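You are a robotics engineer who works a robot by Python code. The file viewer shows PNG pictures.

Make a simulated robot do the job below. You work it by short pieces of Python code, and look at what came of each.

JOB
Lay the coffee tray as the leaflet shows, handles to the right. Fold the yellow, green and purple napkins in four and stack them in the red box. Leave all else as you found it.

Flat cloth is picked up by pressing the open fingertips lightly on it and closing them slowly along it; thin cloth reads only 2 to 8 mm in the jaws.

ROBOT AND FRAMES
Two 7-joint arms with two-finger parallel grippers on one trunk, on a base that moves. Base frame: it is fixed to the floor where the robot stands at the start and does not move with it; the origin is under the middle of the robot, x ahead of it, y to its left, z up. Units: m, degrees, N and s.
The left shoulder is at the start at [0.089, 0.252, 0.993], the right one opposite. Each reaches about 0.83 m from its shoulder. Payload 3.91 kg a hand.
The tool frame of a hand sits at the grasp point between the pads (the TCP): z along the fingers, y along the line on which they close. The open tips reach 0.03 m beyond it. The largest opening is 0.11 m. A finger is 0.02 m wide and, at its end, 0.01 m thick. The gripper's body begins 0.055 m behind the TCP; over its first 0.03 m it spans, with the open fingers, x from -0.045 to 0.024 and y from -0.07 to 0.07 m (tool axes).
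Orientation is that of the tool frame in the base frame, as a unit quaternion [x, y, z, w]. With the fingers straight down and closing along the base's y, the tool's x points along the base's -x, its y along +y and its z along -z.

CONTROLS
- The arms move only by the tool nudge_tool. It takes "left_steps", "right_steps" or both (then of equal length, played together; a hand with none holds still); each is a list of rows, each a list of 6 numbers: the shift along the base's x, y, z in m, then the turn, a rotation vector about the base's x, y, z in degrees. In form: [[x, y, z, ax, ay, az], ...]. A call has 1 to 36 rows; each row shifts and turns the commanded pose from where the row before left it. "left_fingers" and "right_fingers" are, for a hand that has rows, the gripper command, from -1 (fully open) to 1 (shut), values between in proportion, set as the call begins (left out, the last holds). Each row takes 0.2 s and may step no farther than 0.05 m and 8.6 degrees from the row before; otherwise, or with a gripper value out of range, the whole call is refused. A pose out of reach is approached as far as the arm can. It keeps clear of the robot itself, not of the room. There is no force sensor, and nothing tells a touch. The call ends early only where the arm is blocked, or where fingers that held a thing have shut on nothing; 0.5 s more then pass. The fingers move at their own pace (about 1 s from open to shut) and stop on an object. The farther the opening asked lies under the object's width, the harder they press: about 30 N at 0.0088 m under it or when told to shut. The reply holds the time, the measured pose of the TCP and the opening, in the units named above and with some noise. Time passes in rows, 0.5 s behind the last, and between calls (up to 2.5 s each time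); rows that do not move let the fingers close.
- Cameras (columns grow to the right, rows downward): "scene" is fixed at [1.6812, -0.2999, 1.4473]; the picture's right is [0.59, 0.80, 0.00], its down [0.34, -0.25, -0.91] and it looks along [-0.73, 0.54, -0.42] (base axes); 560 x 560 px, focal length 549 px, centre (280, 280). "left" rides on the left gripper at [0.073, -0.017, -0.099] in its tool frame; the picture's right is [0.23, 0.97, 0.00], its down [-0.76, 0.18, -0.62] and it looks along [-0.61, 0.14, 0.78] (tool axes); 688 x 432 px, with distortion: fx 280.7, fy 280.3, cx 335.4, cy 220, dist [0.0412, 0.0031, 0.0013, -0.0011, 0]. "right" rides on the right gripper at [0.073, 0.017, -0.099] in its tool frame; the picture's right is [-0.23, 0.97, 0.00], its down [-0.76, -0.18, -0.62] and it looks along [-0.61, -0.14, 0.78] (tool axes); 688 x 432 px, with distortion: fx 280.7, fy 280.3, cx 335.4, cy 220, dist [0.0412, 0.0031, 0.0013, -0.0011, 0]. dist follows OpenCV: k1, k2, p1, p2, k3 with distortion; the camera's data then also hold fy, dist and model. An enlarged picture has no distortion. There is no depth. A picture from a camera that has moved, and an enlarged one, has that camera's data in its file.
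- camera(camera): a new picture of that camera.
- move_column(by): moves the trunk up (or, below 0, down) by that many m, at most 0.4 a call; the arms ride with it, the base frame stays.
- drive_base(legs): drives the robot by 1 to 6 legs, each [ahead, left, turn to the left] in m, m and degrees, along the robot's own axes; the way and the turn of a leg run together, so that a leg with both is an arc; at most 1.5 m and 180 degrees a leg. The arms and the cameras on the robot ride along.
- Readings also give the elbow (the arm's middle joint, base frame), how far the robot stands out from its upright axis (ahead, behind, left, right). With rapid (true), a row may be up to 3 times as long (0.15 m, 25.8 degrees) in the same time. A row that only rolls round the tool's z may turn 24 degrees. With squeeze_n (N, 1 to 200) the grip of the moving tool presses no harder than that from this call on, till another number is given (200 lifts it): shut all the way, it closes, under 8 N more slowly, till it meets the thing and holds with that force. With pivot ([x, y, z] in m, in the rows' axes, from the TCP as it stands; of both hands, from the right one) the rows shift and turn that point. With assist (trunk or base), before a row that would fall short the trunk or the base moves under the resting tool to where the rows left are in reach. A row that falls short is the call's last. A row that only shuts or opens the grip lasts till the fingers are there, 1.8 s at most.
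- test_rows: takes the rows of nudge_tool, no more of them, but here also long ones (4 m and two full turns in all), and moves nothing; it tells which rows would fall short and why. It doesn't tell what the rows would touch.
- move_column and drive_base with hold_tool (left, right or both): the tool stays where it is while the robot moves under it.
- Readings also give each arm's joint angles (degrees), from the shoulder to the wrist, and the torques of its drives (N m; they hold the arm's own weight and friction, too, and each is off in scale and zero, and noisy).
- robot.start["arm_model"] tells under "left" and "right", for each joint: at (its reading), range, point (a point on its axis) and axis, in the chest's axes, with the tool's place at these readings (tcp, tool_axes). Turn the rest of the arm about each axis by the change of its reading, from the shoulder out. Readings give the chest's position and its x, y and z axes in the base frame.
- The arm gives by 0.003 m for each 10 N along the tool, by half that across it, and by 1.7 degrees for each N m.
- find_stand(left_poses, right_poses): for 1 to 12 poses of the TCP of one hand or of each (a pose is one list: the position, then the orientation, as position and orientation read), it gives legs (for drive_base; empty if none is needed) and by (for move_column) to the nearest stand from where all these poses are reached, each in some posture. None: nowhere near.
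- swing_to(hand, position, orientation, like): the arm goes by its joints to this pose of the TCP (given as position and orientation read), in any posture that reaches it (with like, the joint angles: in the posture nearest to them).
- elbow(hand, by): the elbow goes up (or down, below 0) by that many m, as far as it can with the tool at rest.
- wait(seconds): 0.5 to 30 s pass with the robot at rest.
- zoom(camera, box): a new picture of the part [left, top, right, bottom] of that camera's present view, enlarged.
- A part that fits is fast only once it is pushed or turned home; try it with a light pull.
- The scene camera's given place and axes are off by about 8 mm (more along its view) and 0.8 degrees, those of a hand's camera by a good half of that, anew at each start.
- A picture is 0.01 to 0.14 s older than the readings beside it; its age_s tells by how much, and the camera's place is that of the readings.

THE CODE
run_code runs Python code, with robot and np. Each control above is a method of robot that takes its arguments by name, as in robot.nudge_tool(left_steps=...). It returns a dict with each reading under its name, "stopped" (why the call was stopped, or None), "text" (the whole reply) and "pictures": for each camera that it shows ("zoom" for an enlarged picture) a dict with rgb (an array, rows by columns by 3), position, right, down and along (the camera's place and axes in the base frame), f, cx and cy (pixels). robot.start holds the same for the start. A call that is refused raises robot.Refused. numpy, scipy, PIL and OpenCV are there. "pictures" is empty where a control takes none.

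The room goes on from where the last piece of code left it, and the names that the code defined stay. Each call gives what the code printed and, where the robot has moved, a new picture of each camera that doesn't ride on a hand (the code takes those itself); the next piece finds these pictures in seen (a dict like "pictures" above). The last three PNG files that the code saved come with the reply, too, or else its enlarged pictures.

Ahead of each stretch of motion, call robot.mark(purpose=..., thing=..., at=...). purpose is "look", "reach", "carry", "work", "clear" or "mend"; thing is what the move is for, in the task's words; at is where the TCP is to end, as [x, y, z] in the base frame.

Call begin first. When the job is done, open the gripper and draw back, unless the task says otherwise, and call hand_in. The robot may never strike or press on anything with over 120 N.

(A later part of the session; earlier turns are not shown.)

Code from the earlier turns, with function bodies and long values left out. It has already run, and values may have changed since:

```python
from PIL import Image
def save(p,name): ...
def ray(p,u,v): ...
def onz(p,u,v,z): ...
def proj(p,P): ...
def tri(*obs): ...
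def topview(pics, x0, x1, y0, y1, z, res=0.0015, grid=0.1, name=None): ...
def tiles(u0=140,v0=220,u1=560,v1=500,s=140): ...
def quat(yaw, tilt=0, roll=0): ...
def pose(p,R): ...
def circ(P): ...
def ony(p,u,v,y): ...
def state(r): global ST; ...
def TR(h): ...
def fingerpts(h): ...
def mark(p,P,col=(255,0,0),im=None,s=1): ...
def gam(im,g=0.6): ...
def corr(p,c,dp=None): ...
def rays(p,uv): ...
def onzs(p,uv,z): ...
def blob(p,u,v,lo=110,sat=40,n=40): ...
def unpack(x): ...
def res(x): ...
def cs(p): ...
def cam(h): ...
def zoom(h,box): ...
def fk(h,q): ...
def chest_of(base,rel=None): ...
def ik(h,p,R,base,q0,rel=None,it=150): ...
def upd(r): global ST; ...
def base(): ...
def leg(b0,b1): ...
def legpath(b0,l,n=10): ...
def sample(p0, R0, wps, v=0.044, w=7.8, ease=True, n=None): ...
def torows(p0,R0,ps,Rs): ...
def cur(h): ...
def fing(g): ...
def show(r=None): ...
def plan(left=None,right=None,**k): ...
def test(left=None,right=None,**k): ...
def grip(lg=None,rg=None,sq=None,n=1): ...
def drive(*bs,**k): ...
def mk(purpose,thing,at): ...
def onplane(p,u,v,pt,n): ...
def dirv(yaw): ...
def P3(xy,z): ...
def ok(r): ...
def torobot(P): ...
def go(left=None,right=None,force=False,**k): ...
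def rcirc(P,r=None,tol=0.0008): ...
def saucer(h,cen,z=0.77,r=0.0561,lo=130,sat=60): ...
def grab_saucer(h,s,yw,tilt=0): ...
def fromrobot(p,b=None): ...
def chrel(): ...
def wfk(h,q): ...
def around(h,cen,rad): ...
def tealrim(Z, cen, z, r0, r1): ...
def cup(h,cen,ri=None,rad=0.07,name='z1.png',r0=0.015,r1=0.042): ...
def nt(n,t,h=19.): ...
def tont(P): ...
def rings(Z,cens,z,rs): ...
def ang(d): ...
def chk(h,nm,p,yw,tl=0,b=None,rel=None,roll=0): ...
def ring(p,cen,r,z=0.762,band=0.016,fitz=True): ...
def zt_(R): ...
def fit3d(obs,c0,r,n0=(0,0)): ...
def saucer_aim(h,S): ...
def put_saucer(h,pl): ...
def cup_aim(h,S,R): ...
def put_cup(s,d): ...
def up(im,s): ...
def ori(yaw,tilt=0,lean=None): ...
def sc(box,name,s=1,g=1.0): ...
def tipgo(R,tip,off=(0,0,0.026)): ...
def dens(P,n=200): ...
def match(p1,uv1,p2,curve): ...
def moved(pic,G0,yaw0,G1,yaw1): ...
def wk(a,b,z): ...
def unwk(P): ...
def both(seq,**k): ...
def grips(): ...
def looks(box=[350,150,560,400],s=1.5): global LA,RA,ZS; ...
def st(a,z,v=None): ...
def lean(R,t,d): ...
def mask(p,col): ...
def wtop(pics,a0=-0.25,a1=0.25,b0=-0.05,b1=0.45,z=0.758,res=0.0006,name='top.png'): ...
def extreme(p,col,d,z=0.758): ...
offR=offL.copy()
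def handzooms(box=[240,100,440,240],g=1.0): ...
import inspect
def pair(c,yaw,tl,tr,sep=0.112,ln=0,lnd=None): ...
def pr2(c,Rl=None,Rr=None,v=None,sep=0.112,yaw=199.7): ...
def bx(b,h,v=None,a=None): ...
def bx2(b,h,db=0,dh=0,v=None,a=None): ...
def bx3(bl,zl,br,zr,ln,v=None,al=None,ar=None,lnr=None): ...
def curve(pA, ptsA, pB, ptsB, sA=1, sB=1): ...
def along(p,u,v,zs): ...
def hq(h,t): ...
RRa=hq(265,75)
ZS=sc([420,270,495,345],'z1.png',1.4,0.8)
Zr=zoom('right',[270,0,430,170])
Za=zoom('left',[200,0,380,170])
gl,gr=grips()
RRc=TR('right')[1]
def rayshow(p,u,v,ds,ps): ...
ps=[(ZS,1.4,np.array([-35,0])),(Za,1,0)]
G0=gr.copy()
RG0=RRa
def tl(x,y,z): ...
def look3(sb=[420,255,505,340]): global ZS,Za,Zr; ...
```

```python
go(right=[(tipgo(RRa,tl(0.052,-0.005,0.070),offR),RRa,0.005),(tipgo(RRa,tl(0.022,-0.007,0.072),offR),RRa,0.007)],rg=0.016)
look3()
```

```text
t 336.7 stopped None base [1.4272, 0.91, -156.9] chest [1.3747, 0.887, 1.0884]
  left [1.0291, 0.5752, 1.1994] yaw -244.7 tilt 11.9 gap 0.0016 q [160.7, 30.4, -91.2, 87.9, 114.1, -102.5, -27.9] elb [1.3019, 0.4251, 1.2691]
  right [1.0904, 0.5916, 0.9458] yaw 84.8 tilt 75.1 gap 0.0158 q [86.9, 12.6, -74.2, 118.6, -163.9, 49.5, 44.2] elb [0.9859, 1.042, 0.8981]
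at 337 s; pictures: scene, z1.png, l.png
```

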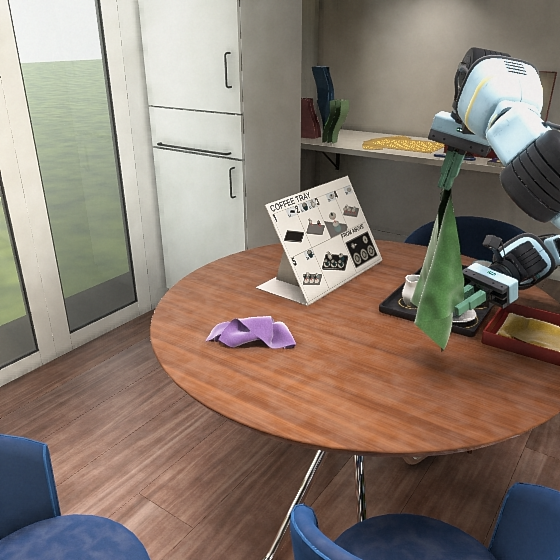

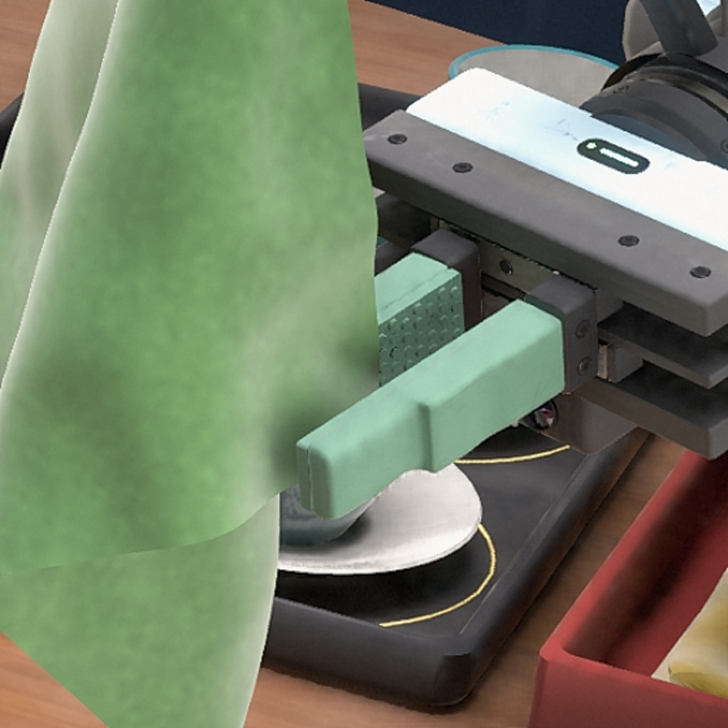

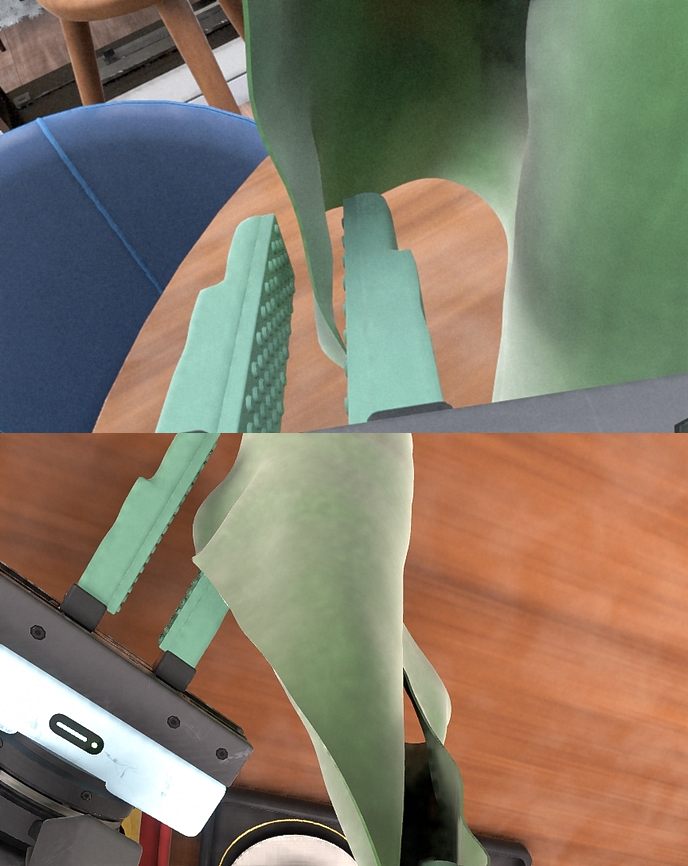

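```python
gl,gr=grips(); RRc=TR('right')[1]
pp=proj(ZS,[gr+RRc.apply([x,-0.008,0]) for x in(0.01,-0.01)])*1.3; print(pp,'obs (298,440),(301,505)')
so2=np.array([298,440])-pp[0]
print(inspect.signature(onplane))
def toolpt(p,u,v,y,h='right'):
    g=grips()[0 if h=='left' else 1]; R=TR(h)[1]
    o,d=ray(p,u,v); o=R.inv().apply(o-g); d=R.inv().apply(d); return o+d*(y-o[1])/d[1]
for nm,(u,v),y in [('H12',(380,385),0.002),('H12up',(377,290),-0.003),('H23',(280,490),0.004),('H23b',(235,528),0.006),('H23c',(150,548),0.015)]:
    print(nm,toolpt(ZS,(u-so2[0])/1.3,(v-so2[1])/1.3,y).round(4))
o,d=ray(Zr,346,370); o=RRc.inv().apply(o-gr); d=RRc.inv().apply(d)
for x in (0,-0.005,-0.01,-0.015): print((o+d*(x-o[0])/d[0]).round(4))
```

```text
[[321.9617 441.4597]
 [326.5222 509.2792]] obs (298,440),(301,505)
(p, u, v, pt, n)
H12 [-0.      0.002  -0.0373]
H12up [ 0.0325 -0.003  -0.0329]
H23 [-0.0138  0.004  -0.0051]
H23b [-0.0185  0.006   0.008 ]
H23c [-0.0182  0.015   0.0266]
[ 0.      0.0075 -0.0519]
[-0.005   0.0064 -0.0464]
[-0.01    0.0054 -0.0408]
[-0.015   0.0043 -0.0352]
at 337 s; pictures: none, as the robot has not moved
```

```python
go(right=[(tipgo(RRa,tl(0.020,-0.005,0.053),offR),RRa,0.007)],rg=0.013,quiet=True)
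look3()
```

```text
at 338 s; pictures: scene, z1.png, l.png
```

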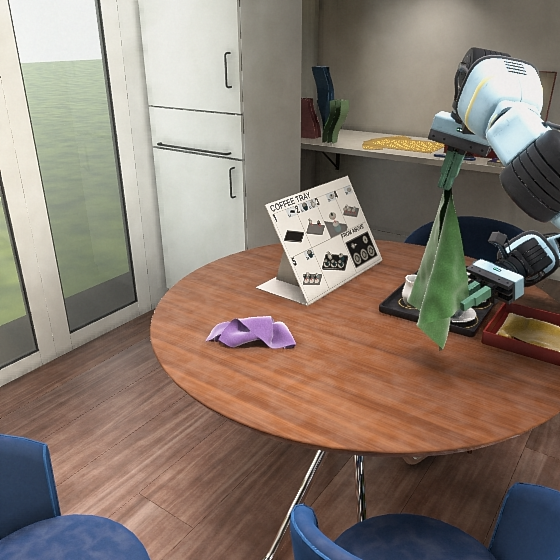

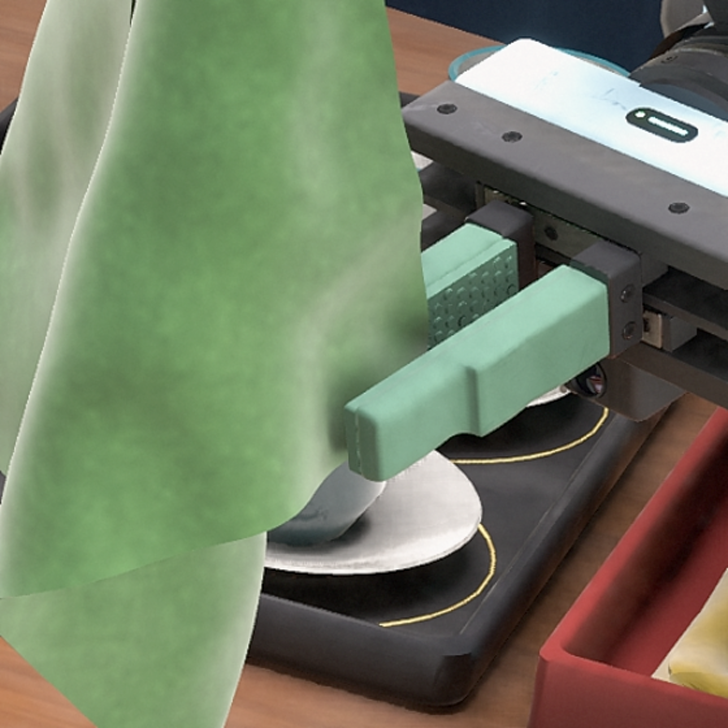

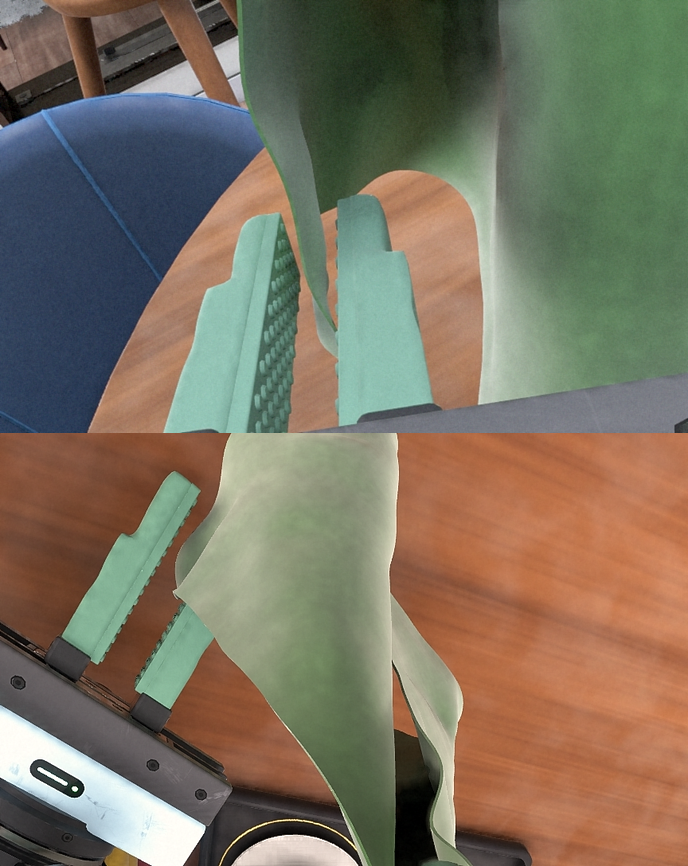

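```python
grip(rg=0.0,sq=200)
look3()
gl,gr=grips(); print(unwk(gl),unwk(gr),np.linalg.norm(gl-gr))
def sp(a,z,sep=0.245,bc=0.19,ln=0,tl_=5,tr_=12,v=None,da=0,dz=0):
    s=(wk(a,bc+sep/2,z),lean(quat(109.7,tl_),ln,199.7),wk(a+da,bc-sep/2,z+dz),lean(quat(109.7,-tr_),ln,199.7))
    return s+((v,) if v else ())
for ln in (0,15):
  for tr_ in (10,25):
    print(ln,tr_)
    mid=(wk(-0.07,0.29,1.12),lean(quat(112,3),10,199.7),wk(-0.09,0.13,0.99),lean(hq(280,45),5,199.7))
    test(**both([mid,sp(-0.11,1.05,ln=ln,tr_=tr_,dz=-0.02),sp(-0.11,1.0,ln=ln,tr_=tr_,dz=-0.02),sp(0.09,0.825,ln=0,tr_=tr_,dz=-0.01),sp(-0.09,0.78,ln=25,tr_=tr_,da=0.02)]))
```

```text
gaps 0.0016 0.0018 None
[-0.0205  0.1898  1.1701] [-0.084   0.2033  0.9416] 0.23761784581892306
0 10
23 rows: every row is in reach
0 25
21 rows: every row is in reach
15 10
23 rows: every row is in reach
15 25
21 rows: every row is in reach
at 339 s; pictures: scene, z1.png, l.png
```

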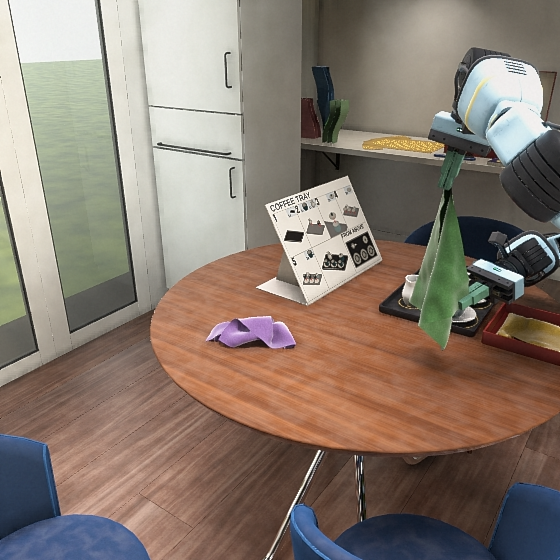

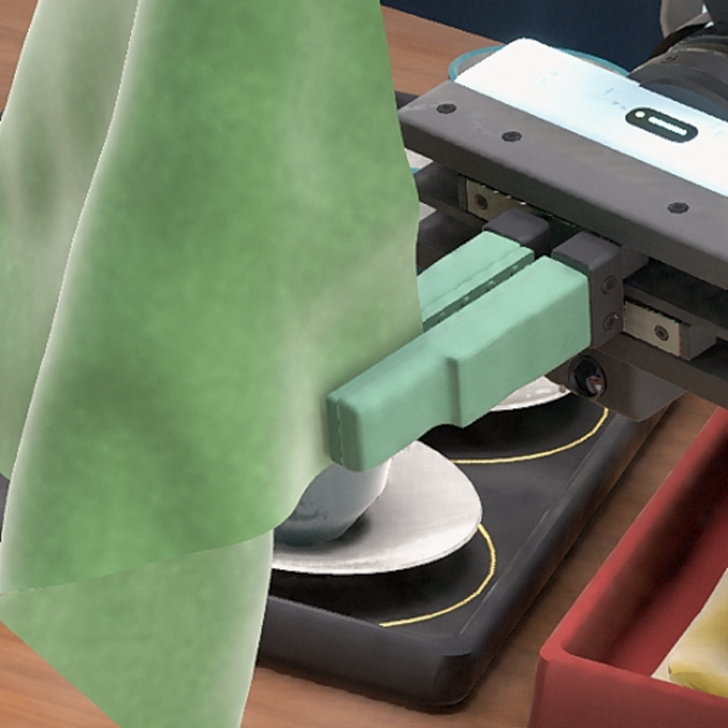

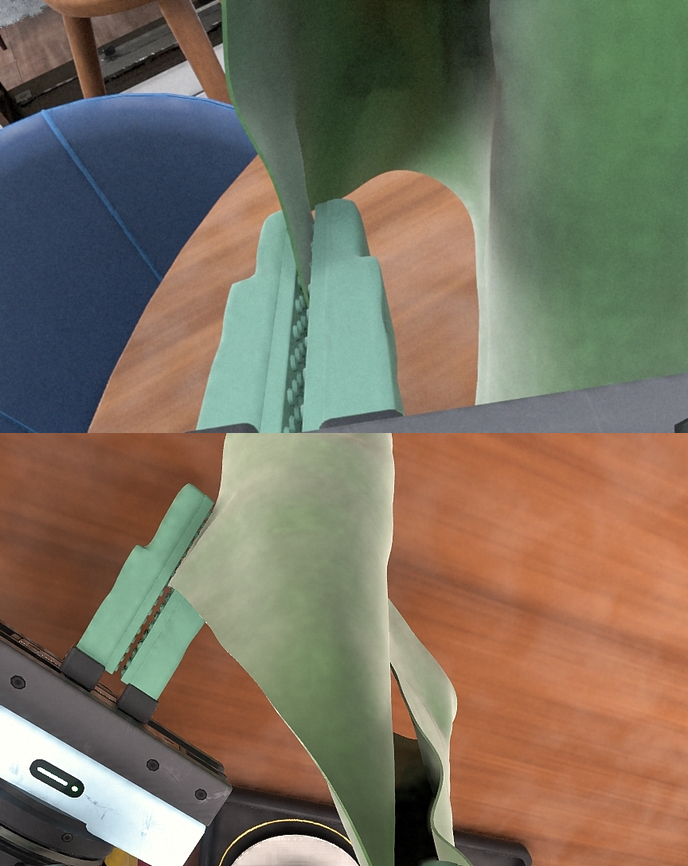

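```python
BC=0.215
mid=(wk(-0.06,0.28,1.135),lean(quat(112,3),10,199.7),wk(-0.095,0.145,0.985),lean(hq(280,45),3,199.7),0.025)
mk('work','spread the green napkin',wk(-0.11,BC,1.09))
go(**both([mid,sp(-0.11,1.06,bc=BC,ln=5,tl_=3,tr_=10,dz=-0.018,v=0.025)]))
looks([370,190,550,410],1.5)
```

```text
t 341.9 stopped None base [1.4272, 0.91, -156.9] chest [1.3746, 0.887, 1.0886]
  left [1.1608, 0.4642, 1.0904] yaw -250.2 tilt 5.6 gap 0.0016 q [155.7, 63.6, -93.9, 115.4, 114.2, -102.0, -38.9] elb [1.4391, 0.3299, 1.1751]
  right [1.0755, 0.7008, 1.0717] yaw -250.3 tilt 11.1 gap 0.0018 q [136.5, 9.3, -74.3, 101.3, -77.6, 95.1, 8.8] elb [0.956, 1.0079, 1.1729]
at 342 s; pictures: scene, l.png, z1.png
```

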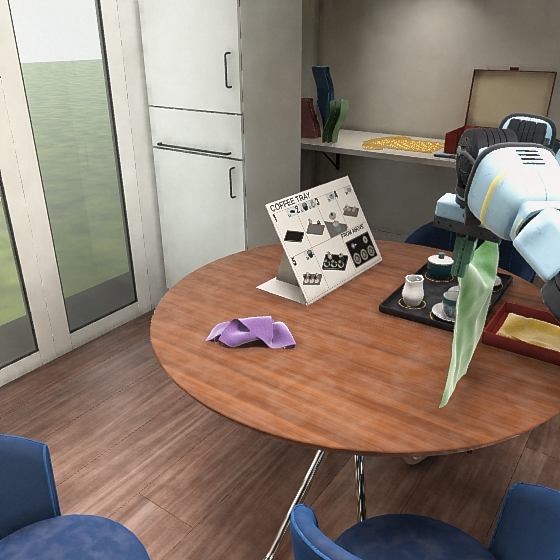

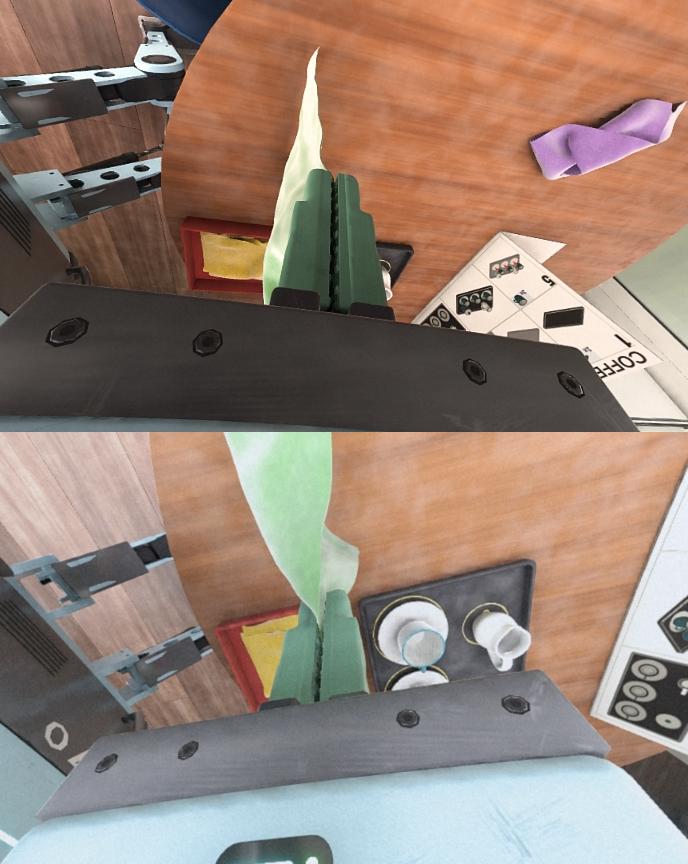

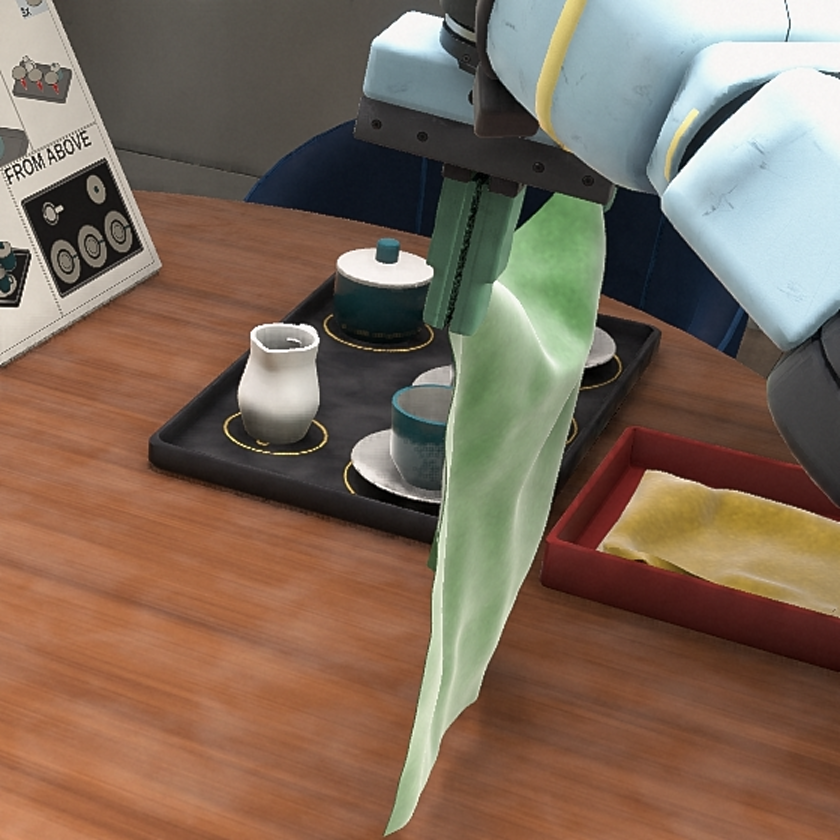

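```python
ZS=sc([425,290,505,415],'z1.png',1.4,0.9)
Zr=zoom('right',[230,0,420,190]); Za=zoom('left',[230,30,400,300]); Image.fromarray(np.vstack([gam(Zr['rgb'],1.2),gam(Za['rgb'],1.6)])).save('l.png')
```

```text
at 345 s; pictures: z1.png, l.png
```

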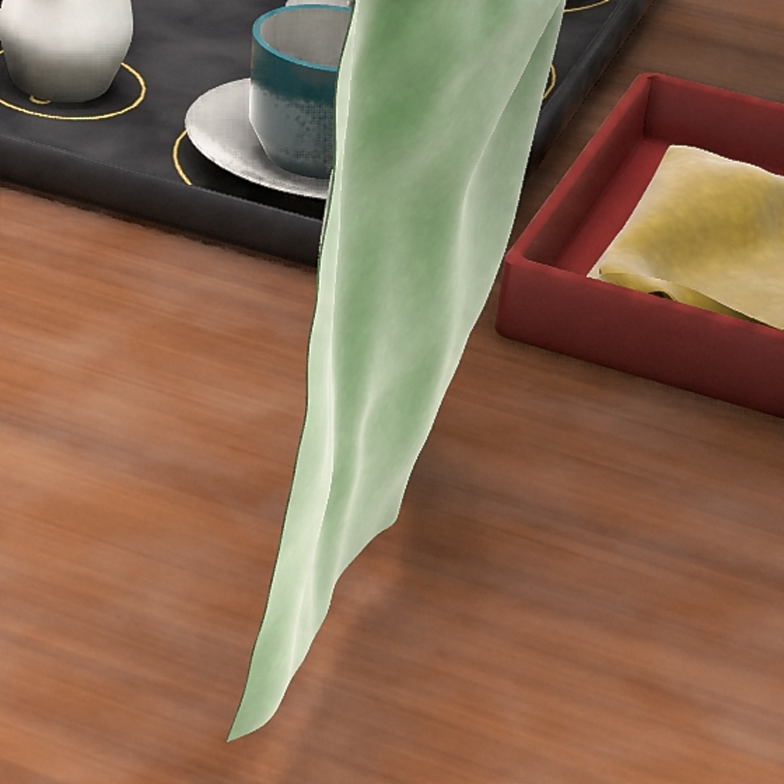

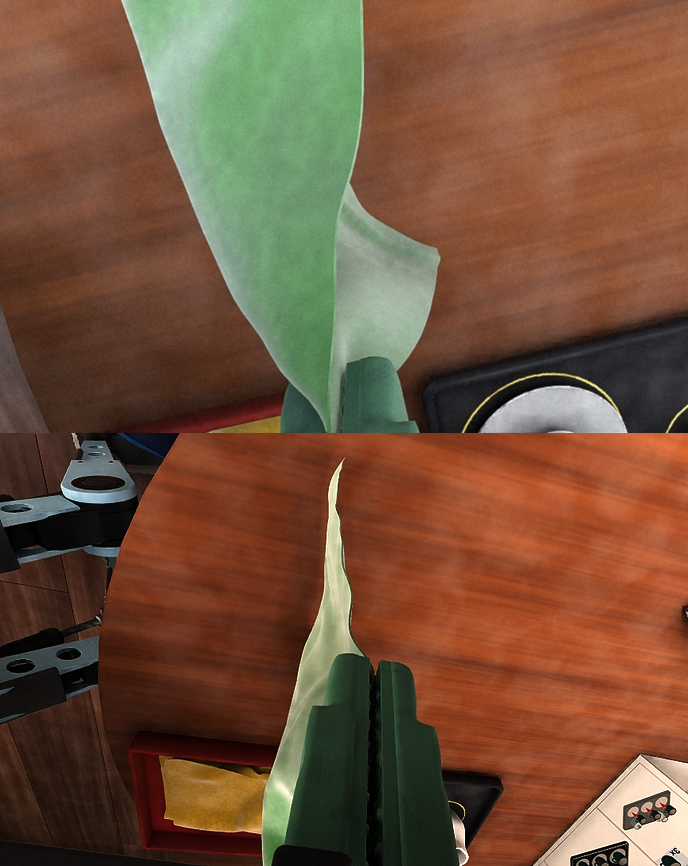

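```python
def sg(a,z,ln=0,v=None,da=0,dz=-0.02,sep=0.257): return sp(a,z,sep=sep,bc=BC,ln=ln,tl_=3,tr_=10,v=v,da=da,dz=dz)
T=0.755
lay=[sg(0.02,1.06,12,0.03),sg(0.065,1.045,15,0.02),sg(0.05,1.0,15,0.02),sg(0.0,0.945,12,0.025),sg(-0.08,0.885,12,0.025),sg(-0.145,0.865,12,0.02)]
ret=[sg(-0.10,0.855,0),sg(-0.04,0.82,-10,dz=-0.012,da=-0.012),sg(0.01,0.775,-20,dz=0.003,da=-0.02),sg(0.05,0.79,-20,dz=0.003,da=-0.02)]
test(**both(lay)); test(**both([lay[-1]]+ret))
```

```text
21 rows: every row is in reach
17 rows: every row is in reach
at 345 s; pictures: scene
```

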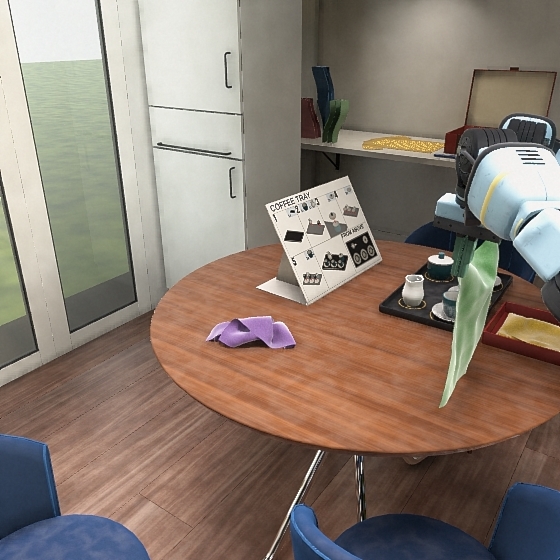

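```python
lay[0]=sg(0.02,1.065,12,0.03)
mk('work','fold the green napkin in half',wk(-0.145,BC,0.89))
go(**both(lay))
looks([370,250,550,430],1.5)
```

```text
t 349.6 stopped None base [1.4272, 0.91, -156.9] chest [1.3748, 0.8869, 1.0881]
  left [1.1995, 0.4709, 0.8948] yaw -250.5 tilt 12.5 gap 0.0016 q [134.7, 79.6, -103.8, 139.3, 82.9, -78.4, -33.9] elb [1.5069, 0.319, 1.091]
  right [1.1092, 0.7199, 0.8739] yaw -250.4 tilt 15.3 gap 0.0018 q [119.0, 10.2, -91.9, 120.5, -107.8, 84.7, 23.9] elb [0.9419, 1.0061, 1.0631]
at 350 s; pictures: scene, l.png, z1.png
```

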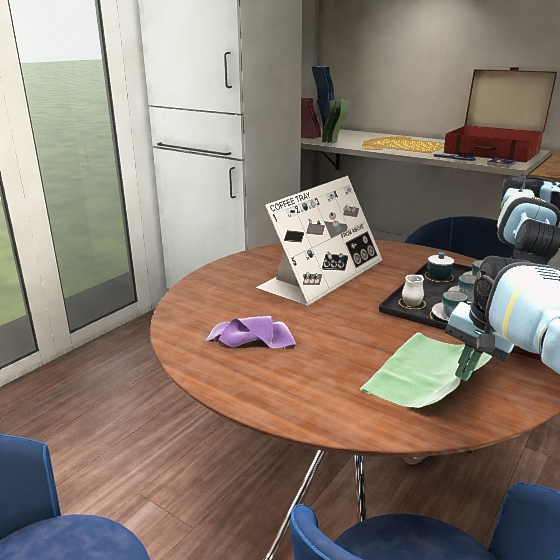

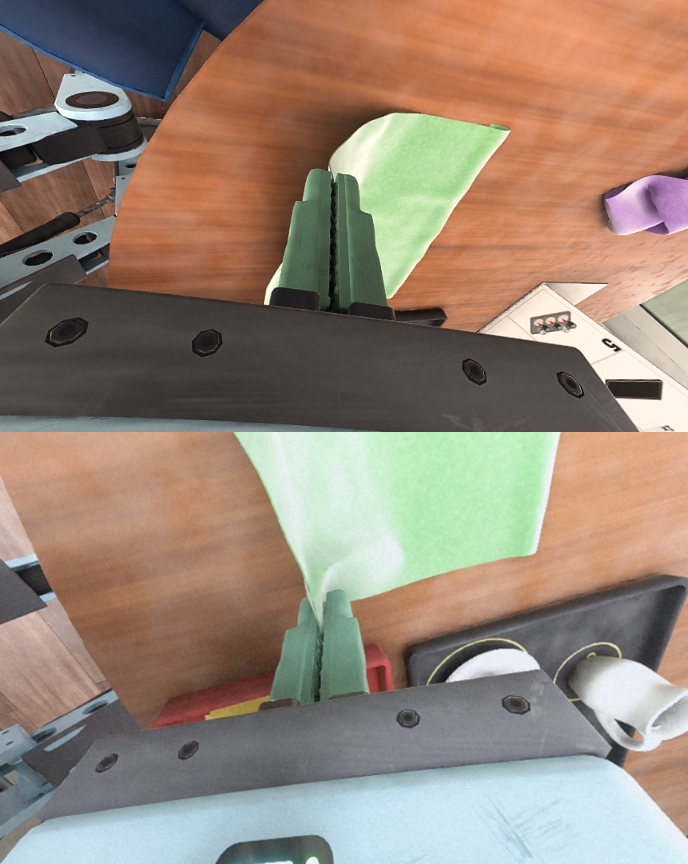

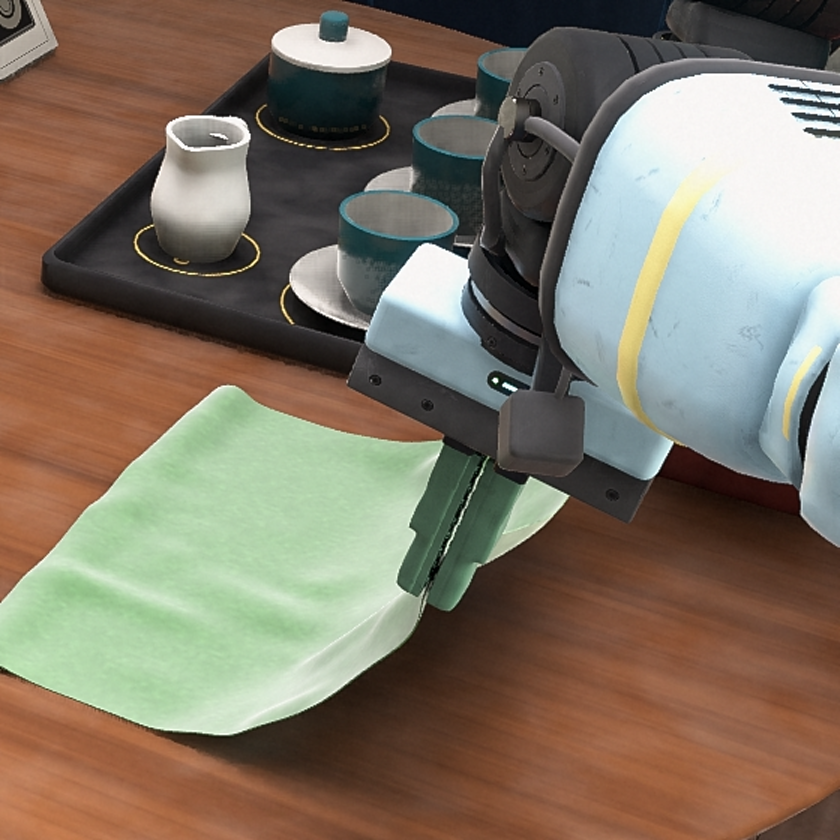

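```python
ZS=sc([350,320,440,410],'z1.png',1.5,1.2)
Zr=zoom('right',[400,0,620,170]); Za=zoom('left',[390,90,540,190]); Image.fromarray(np.vstack([gam(Zr['rgb'],1.5),gam(Za['rgb'],1.5)])).save('l.png')
wtop([cam('left'),cam('right')],a0=-0.2,a1=0.12,b0=0.0,b1=0.42,z=0.758,res=0.0005)
```

```text
at 350 s; pictures: z1.png, l.png, top.png
```

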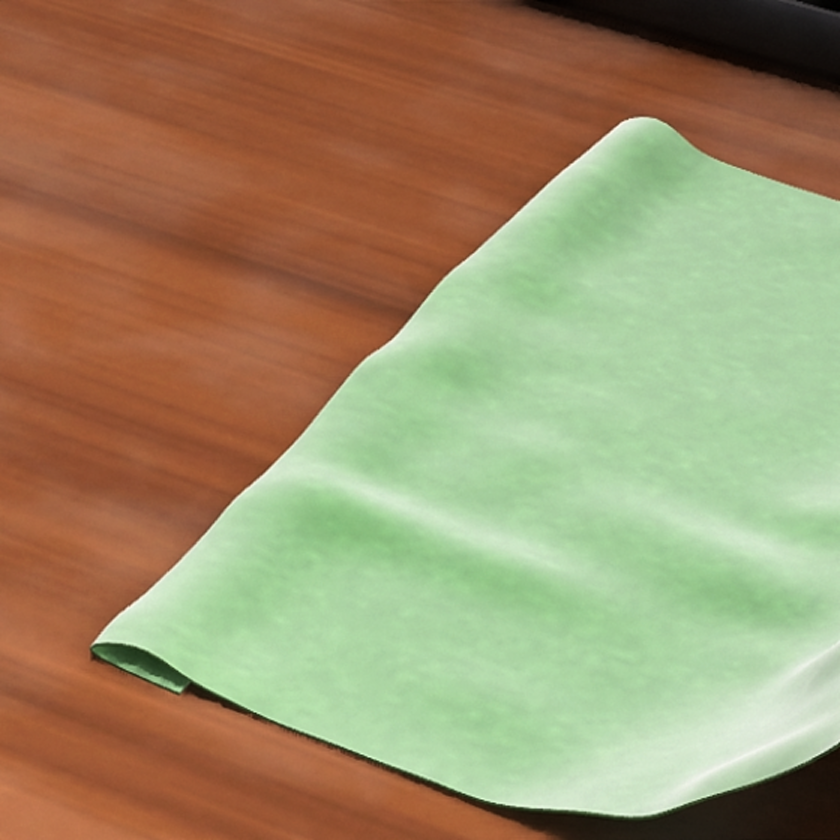

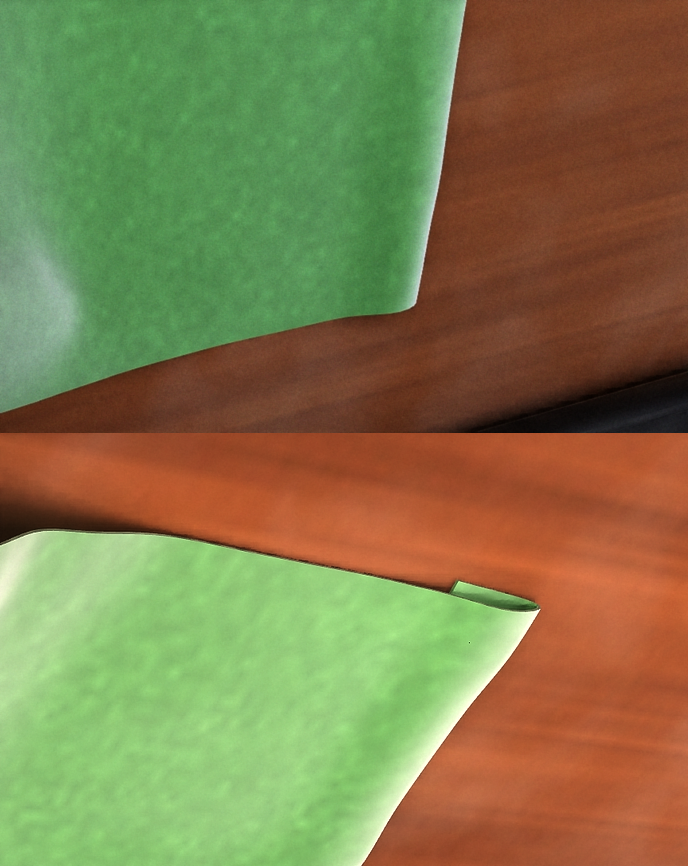

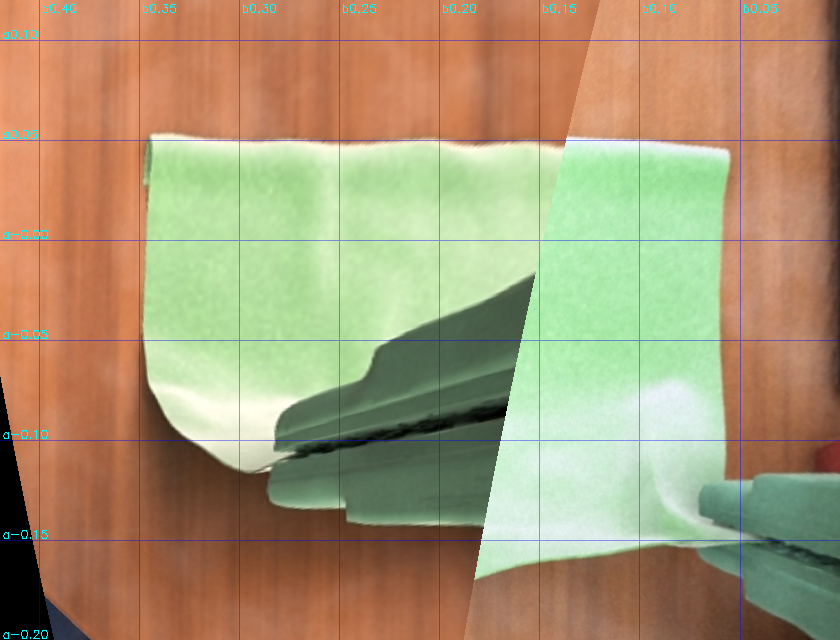

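```python
p=[sg(-0.165,0.885,10,0.008),sg(-0.18,0.905,10,0.008)]
r=test(**both(p))
if ok(r):
    mk('mend','green napkin, tucked hem',wk(-0.18,BC,0.93))
    go(**both(p))
    ZS=sc([350,320,440,410],'z1.png',1.5,1.2)
    wtop([cam('left'),cam('right')],a0=-0.2,a1=0.12,b0=0.0,b1=0.42,z=0.758,res=0.0005)
```

```text
8 rows: every row is in reach
t 351.8 stopped None base [1.4272, 0.91, -156.9] chest [1.3746, 0.8869, 1.0874]
  left [1.2308, 0.4825, 0.9353] yaw -250.3 tilt 10.7 gap 0.0016 q [139.6, 83.1, -98.2, 143.6, 92.5, -85.9, -33.4] elb [1.528, 0.3218, 1.0951]
  right [1.1414, 0.7305, 0.9145] yaw -250.3 tilt 14.4 gap 0.0018 q [122.9, 7.9, -87.1, 124.3, -100.9, 88.1, 29.4] elb [0.9459, 0.9932, 1.0879]
at 352 s; pictures: scene, z1.png, top.png
```

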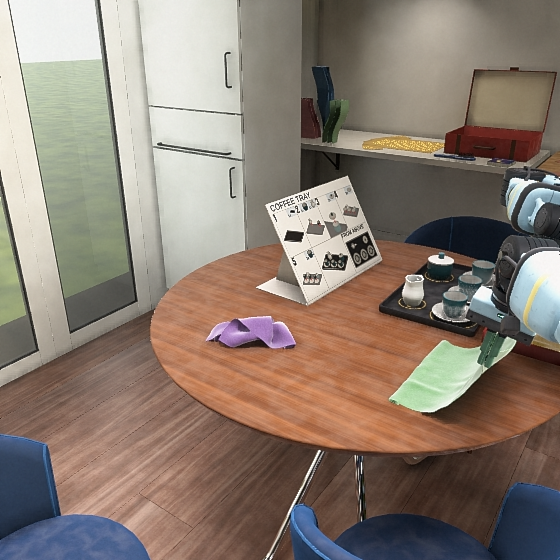

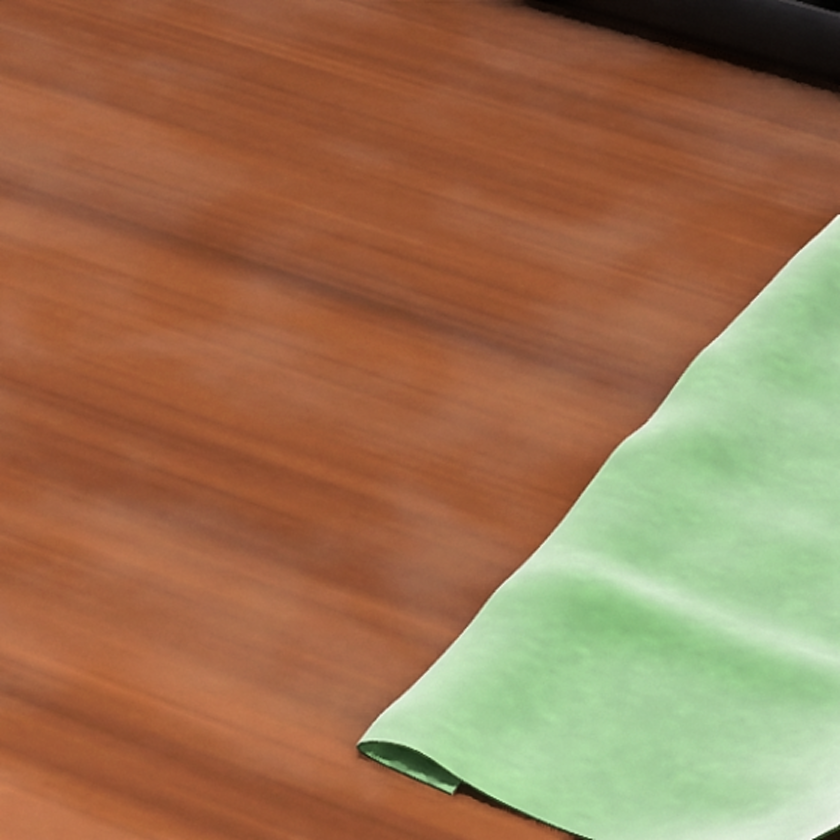

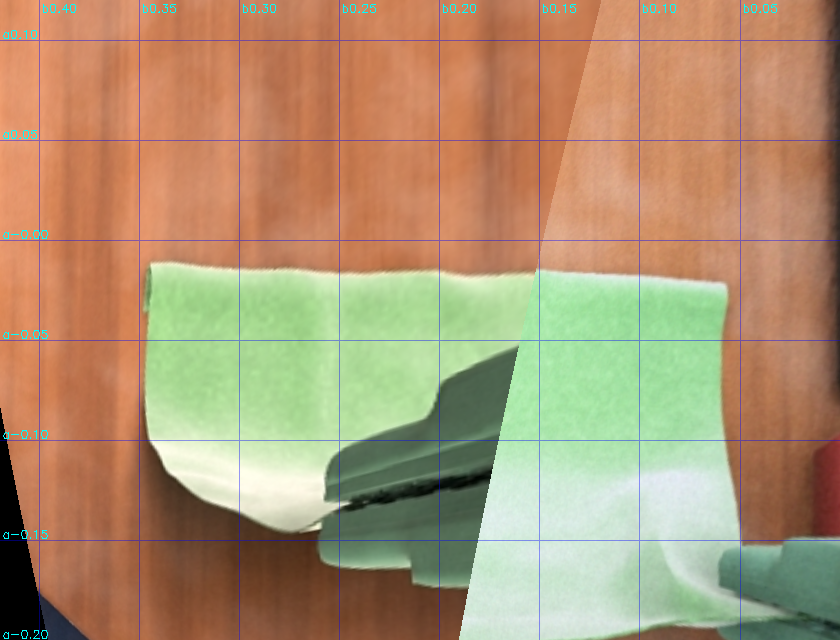

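```python
mk('mend','green napkin, tucked hem',wk(-0.12,BC,1.11))
go(**both([sg(-0.14,0.96,8,0.02),sg(-0.118,1.02,6,0.018),sg(-0.12,1.075,5,0.015)]))
ZS=sc([420,290,520,425],'z1.png',1.4,0.9)
Zr=zoom('right',[210,0,420,190]); Za=zoom('left',[230,30,400,300]); Image.fromarray(np.vstack([gam(Zr['rgb'],1.2),gam(Za['rgb'],1.6)])).save('l.png')
```

```text
t 354.5 stopped None base [1.4272, 0.91, -156.9] chest [1.375, 0.887, 1.0888]
  left [1.1726, 0.4612, 1.1056] yaw -250.0 tilt 6.0 gap 0.0016 q [155.1, 64.7, -89.9, 115.3, 115.2, -105.2, -38.6] elb [1.4451, 0.329, 1.1729]
  right [1.0831, 0.7096, 1.0845] yaw -250.5 tilt 11.2 gap 0.0018 q [135.3, 9.0, -70.3, 102.7, -78.2, 98.8, 11.0] elb [0.955, 1.0061, 1.169]
at 355 s; pictures: scene, z1.png, l.png
```

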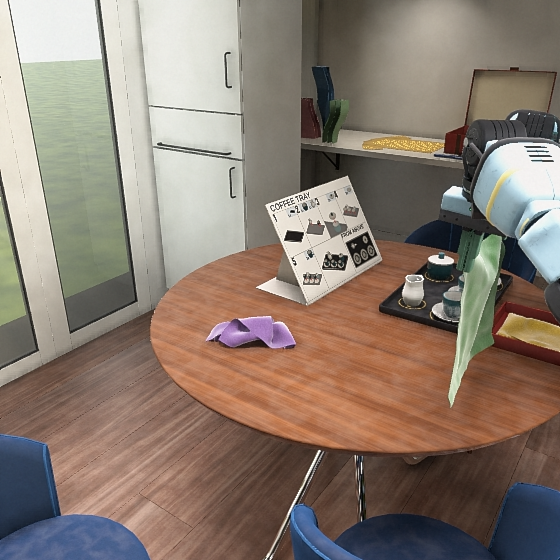

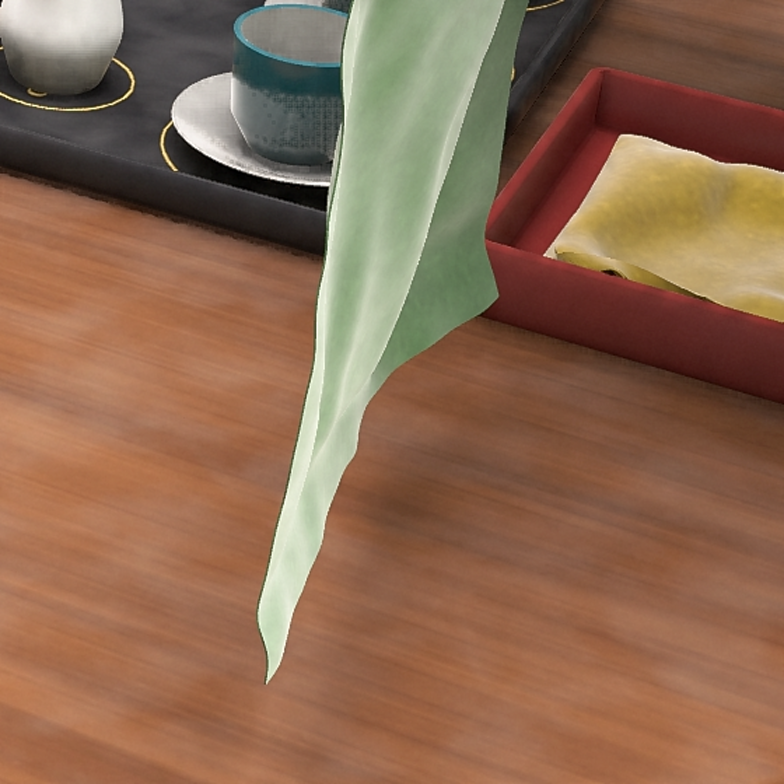

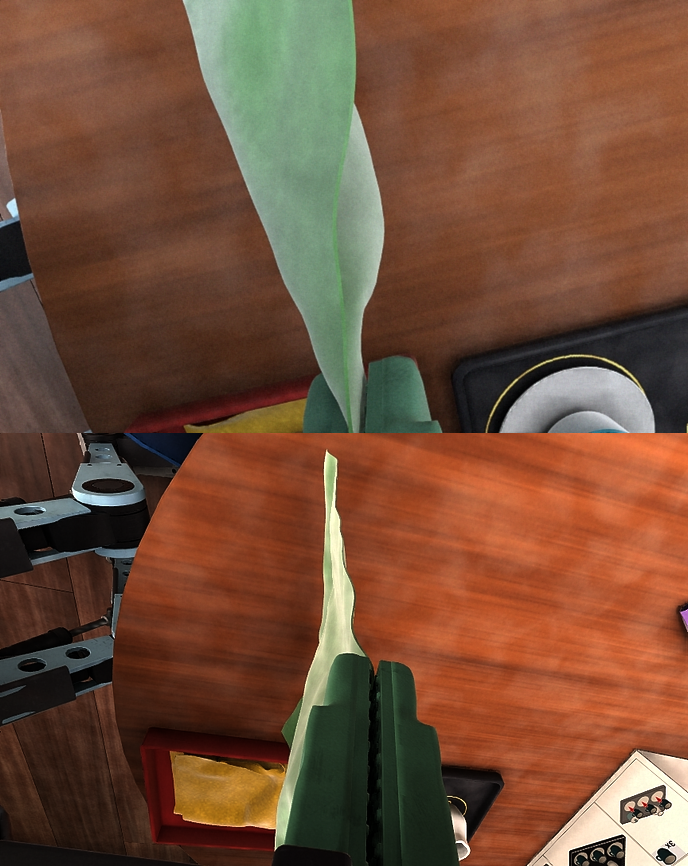

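```python
mk('work','fold the green napkin in half',wk(0.065,BC,0.89))
go(**both([sg(-0.112,1.04,5,0.012),sg(-0.085,1.0,3,0.015),sg(-0.04,0.95,0,0.02),sg(0.02,0.895,0,0.022),sg(0.068,0.865,0,0.02)]))
ZS=sc([350,290,510,440],'z1.png',1.5,1.1)
wtop([cam('left'),cam('right')],a0=-0.2,a1=0.12,b0=0.0,b1=0.42,z=0.758,res=0.0005)
```

```text
t 359.3 stopped None base [1.4272, 0.91, -156.9] chest [1.3752, 0.8874, 1.0898]
  left [0.993, 0.3975, 0.895] yaw -250.3 tilt 3.1 gap 0.0016 q [129.1, 43.4, -101.9, 79.4, 99.4, -82.9, -58.9] elb [1.3031, 0.3551, 1.1089]
  right [0.903, 0.6455, 0.8742] yaw -250.2 tilt 10.1 gap 0.0018 q [115.3, 5.2, -83.4, 66.5, -93.8, 83.9, -25.8] elb [0.9541, 0.98, 1.0491]
at 360 s; pictures: scene, z1.png, top.png
```

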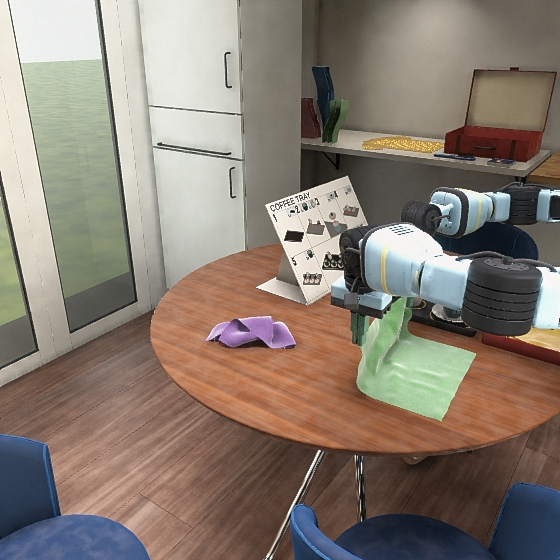

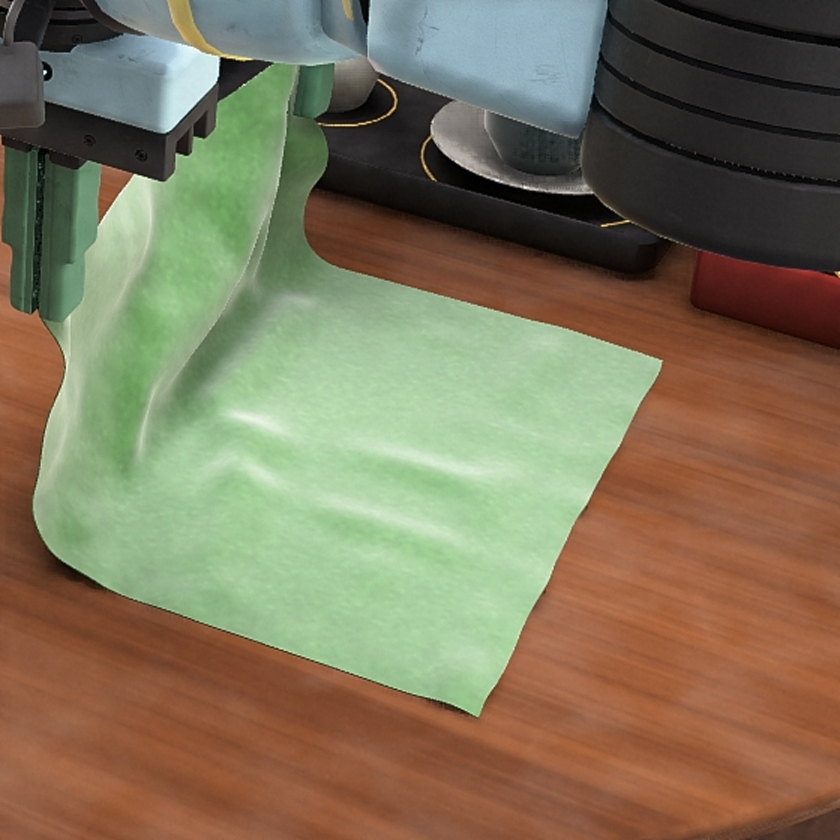

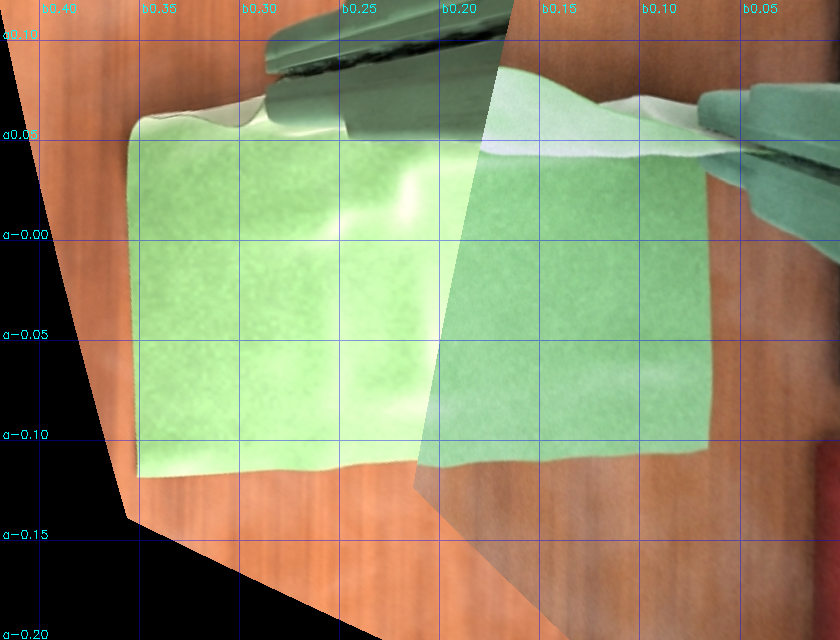

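```python
def f1(al,zl,ar,zr,ln,v=None,bl=0.344,br=0.083,yaw=107.2,tl_=3,tr_=8):
    s=(wk(al,bl,zl),lean(quat(yaw,tl_),ln,yaw+90),wk(ar,br,zr),lean(quat(yaw,-tr_),ln,yaw+90)); return s+((v,) if v else ())
mk('work','fold the green napkin in half',wk(-0.09,BC,0.80))
go(**both([f1(0.025,0.858,0.036,0.843,8,0.02,bl=0.347,br=0.086),f1(-0.025,0.835,-0.005,0.824,18,0.02,bl=0.346,br=0.085),f1(-0.068,0.802,-0.04,0.797,28,0.015),f1(-0.094,0.773,-0.062,0.776,35,0.012)]))
def view1():
    global ZS
    ZS=sc([350,290,510,440],'z1.png',1.5,1.1)
    LA=cam('left');RA=cam('right')
    wtop([LA],a0=-0.17,a1=0.08,b0=0.15,b1=0.40,z=0.756,res=0.0005,name='a.png');wtop([RA],a0=-0.17,a1=0.08,b0=0.02,b1=0.27,z=0.760,res=0.0005,name='b.png')
    Image.fromarray(np.hstack([np.array(Image.open('a.png')),np.array(Image.open('b.png'))])).save('top.png')
    Image.fromarray(np.vstack([gam(LA['rgb'],1.3),RA['rgb']])).save('l.png')
    ZS=sc([350,290,510,440],'z1.png',1.5,1.1)
view1()
```

```text
t 363.1 stopped None base [1.4272, 0.91, -156.9] chest [1.3748, 0.8872, 1.0885]
  left [1.1623, 0.4563, 0.7986] yaw -252.8 tilt 35.2 gap 0.0016 q [114.2, 80.4, -111.5, 138.6, 33.5, -53.3, -19.4] elb [1.5141, 0.32, 1.057]
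  right [1.0412, 0.6968, 0.8008] yaw -252.9 tilt 35.4 gap 0.0018 q [112.8, 7.3, -105.1, 114.4, -139.2, 87.9, 27.5] elb [0.952, 0.993, 1.0209]
at 363 s; pictures: scene, top.png, l.png, z1.png
```

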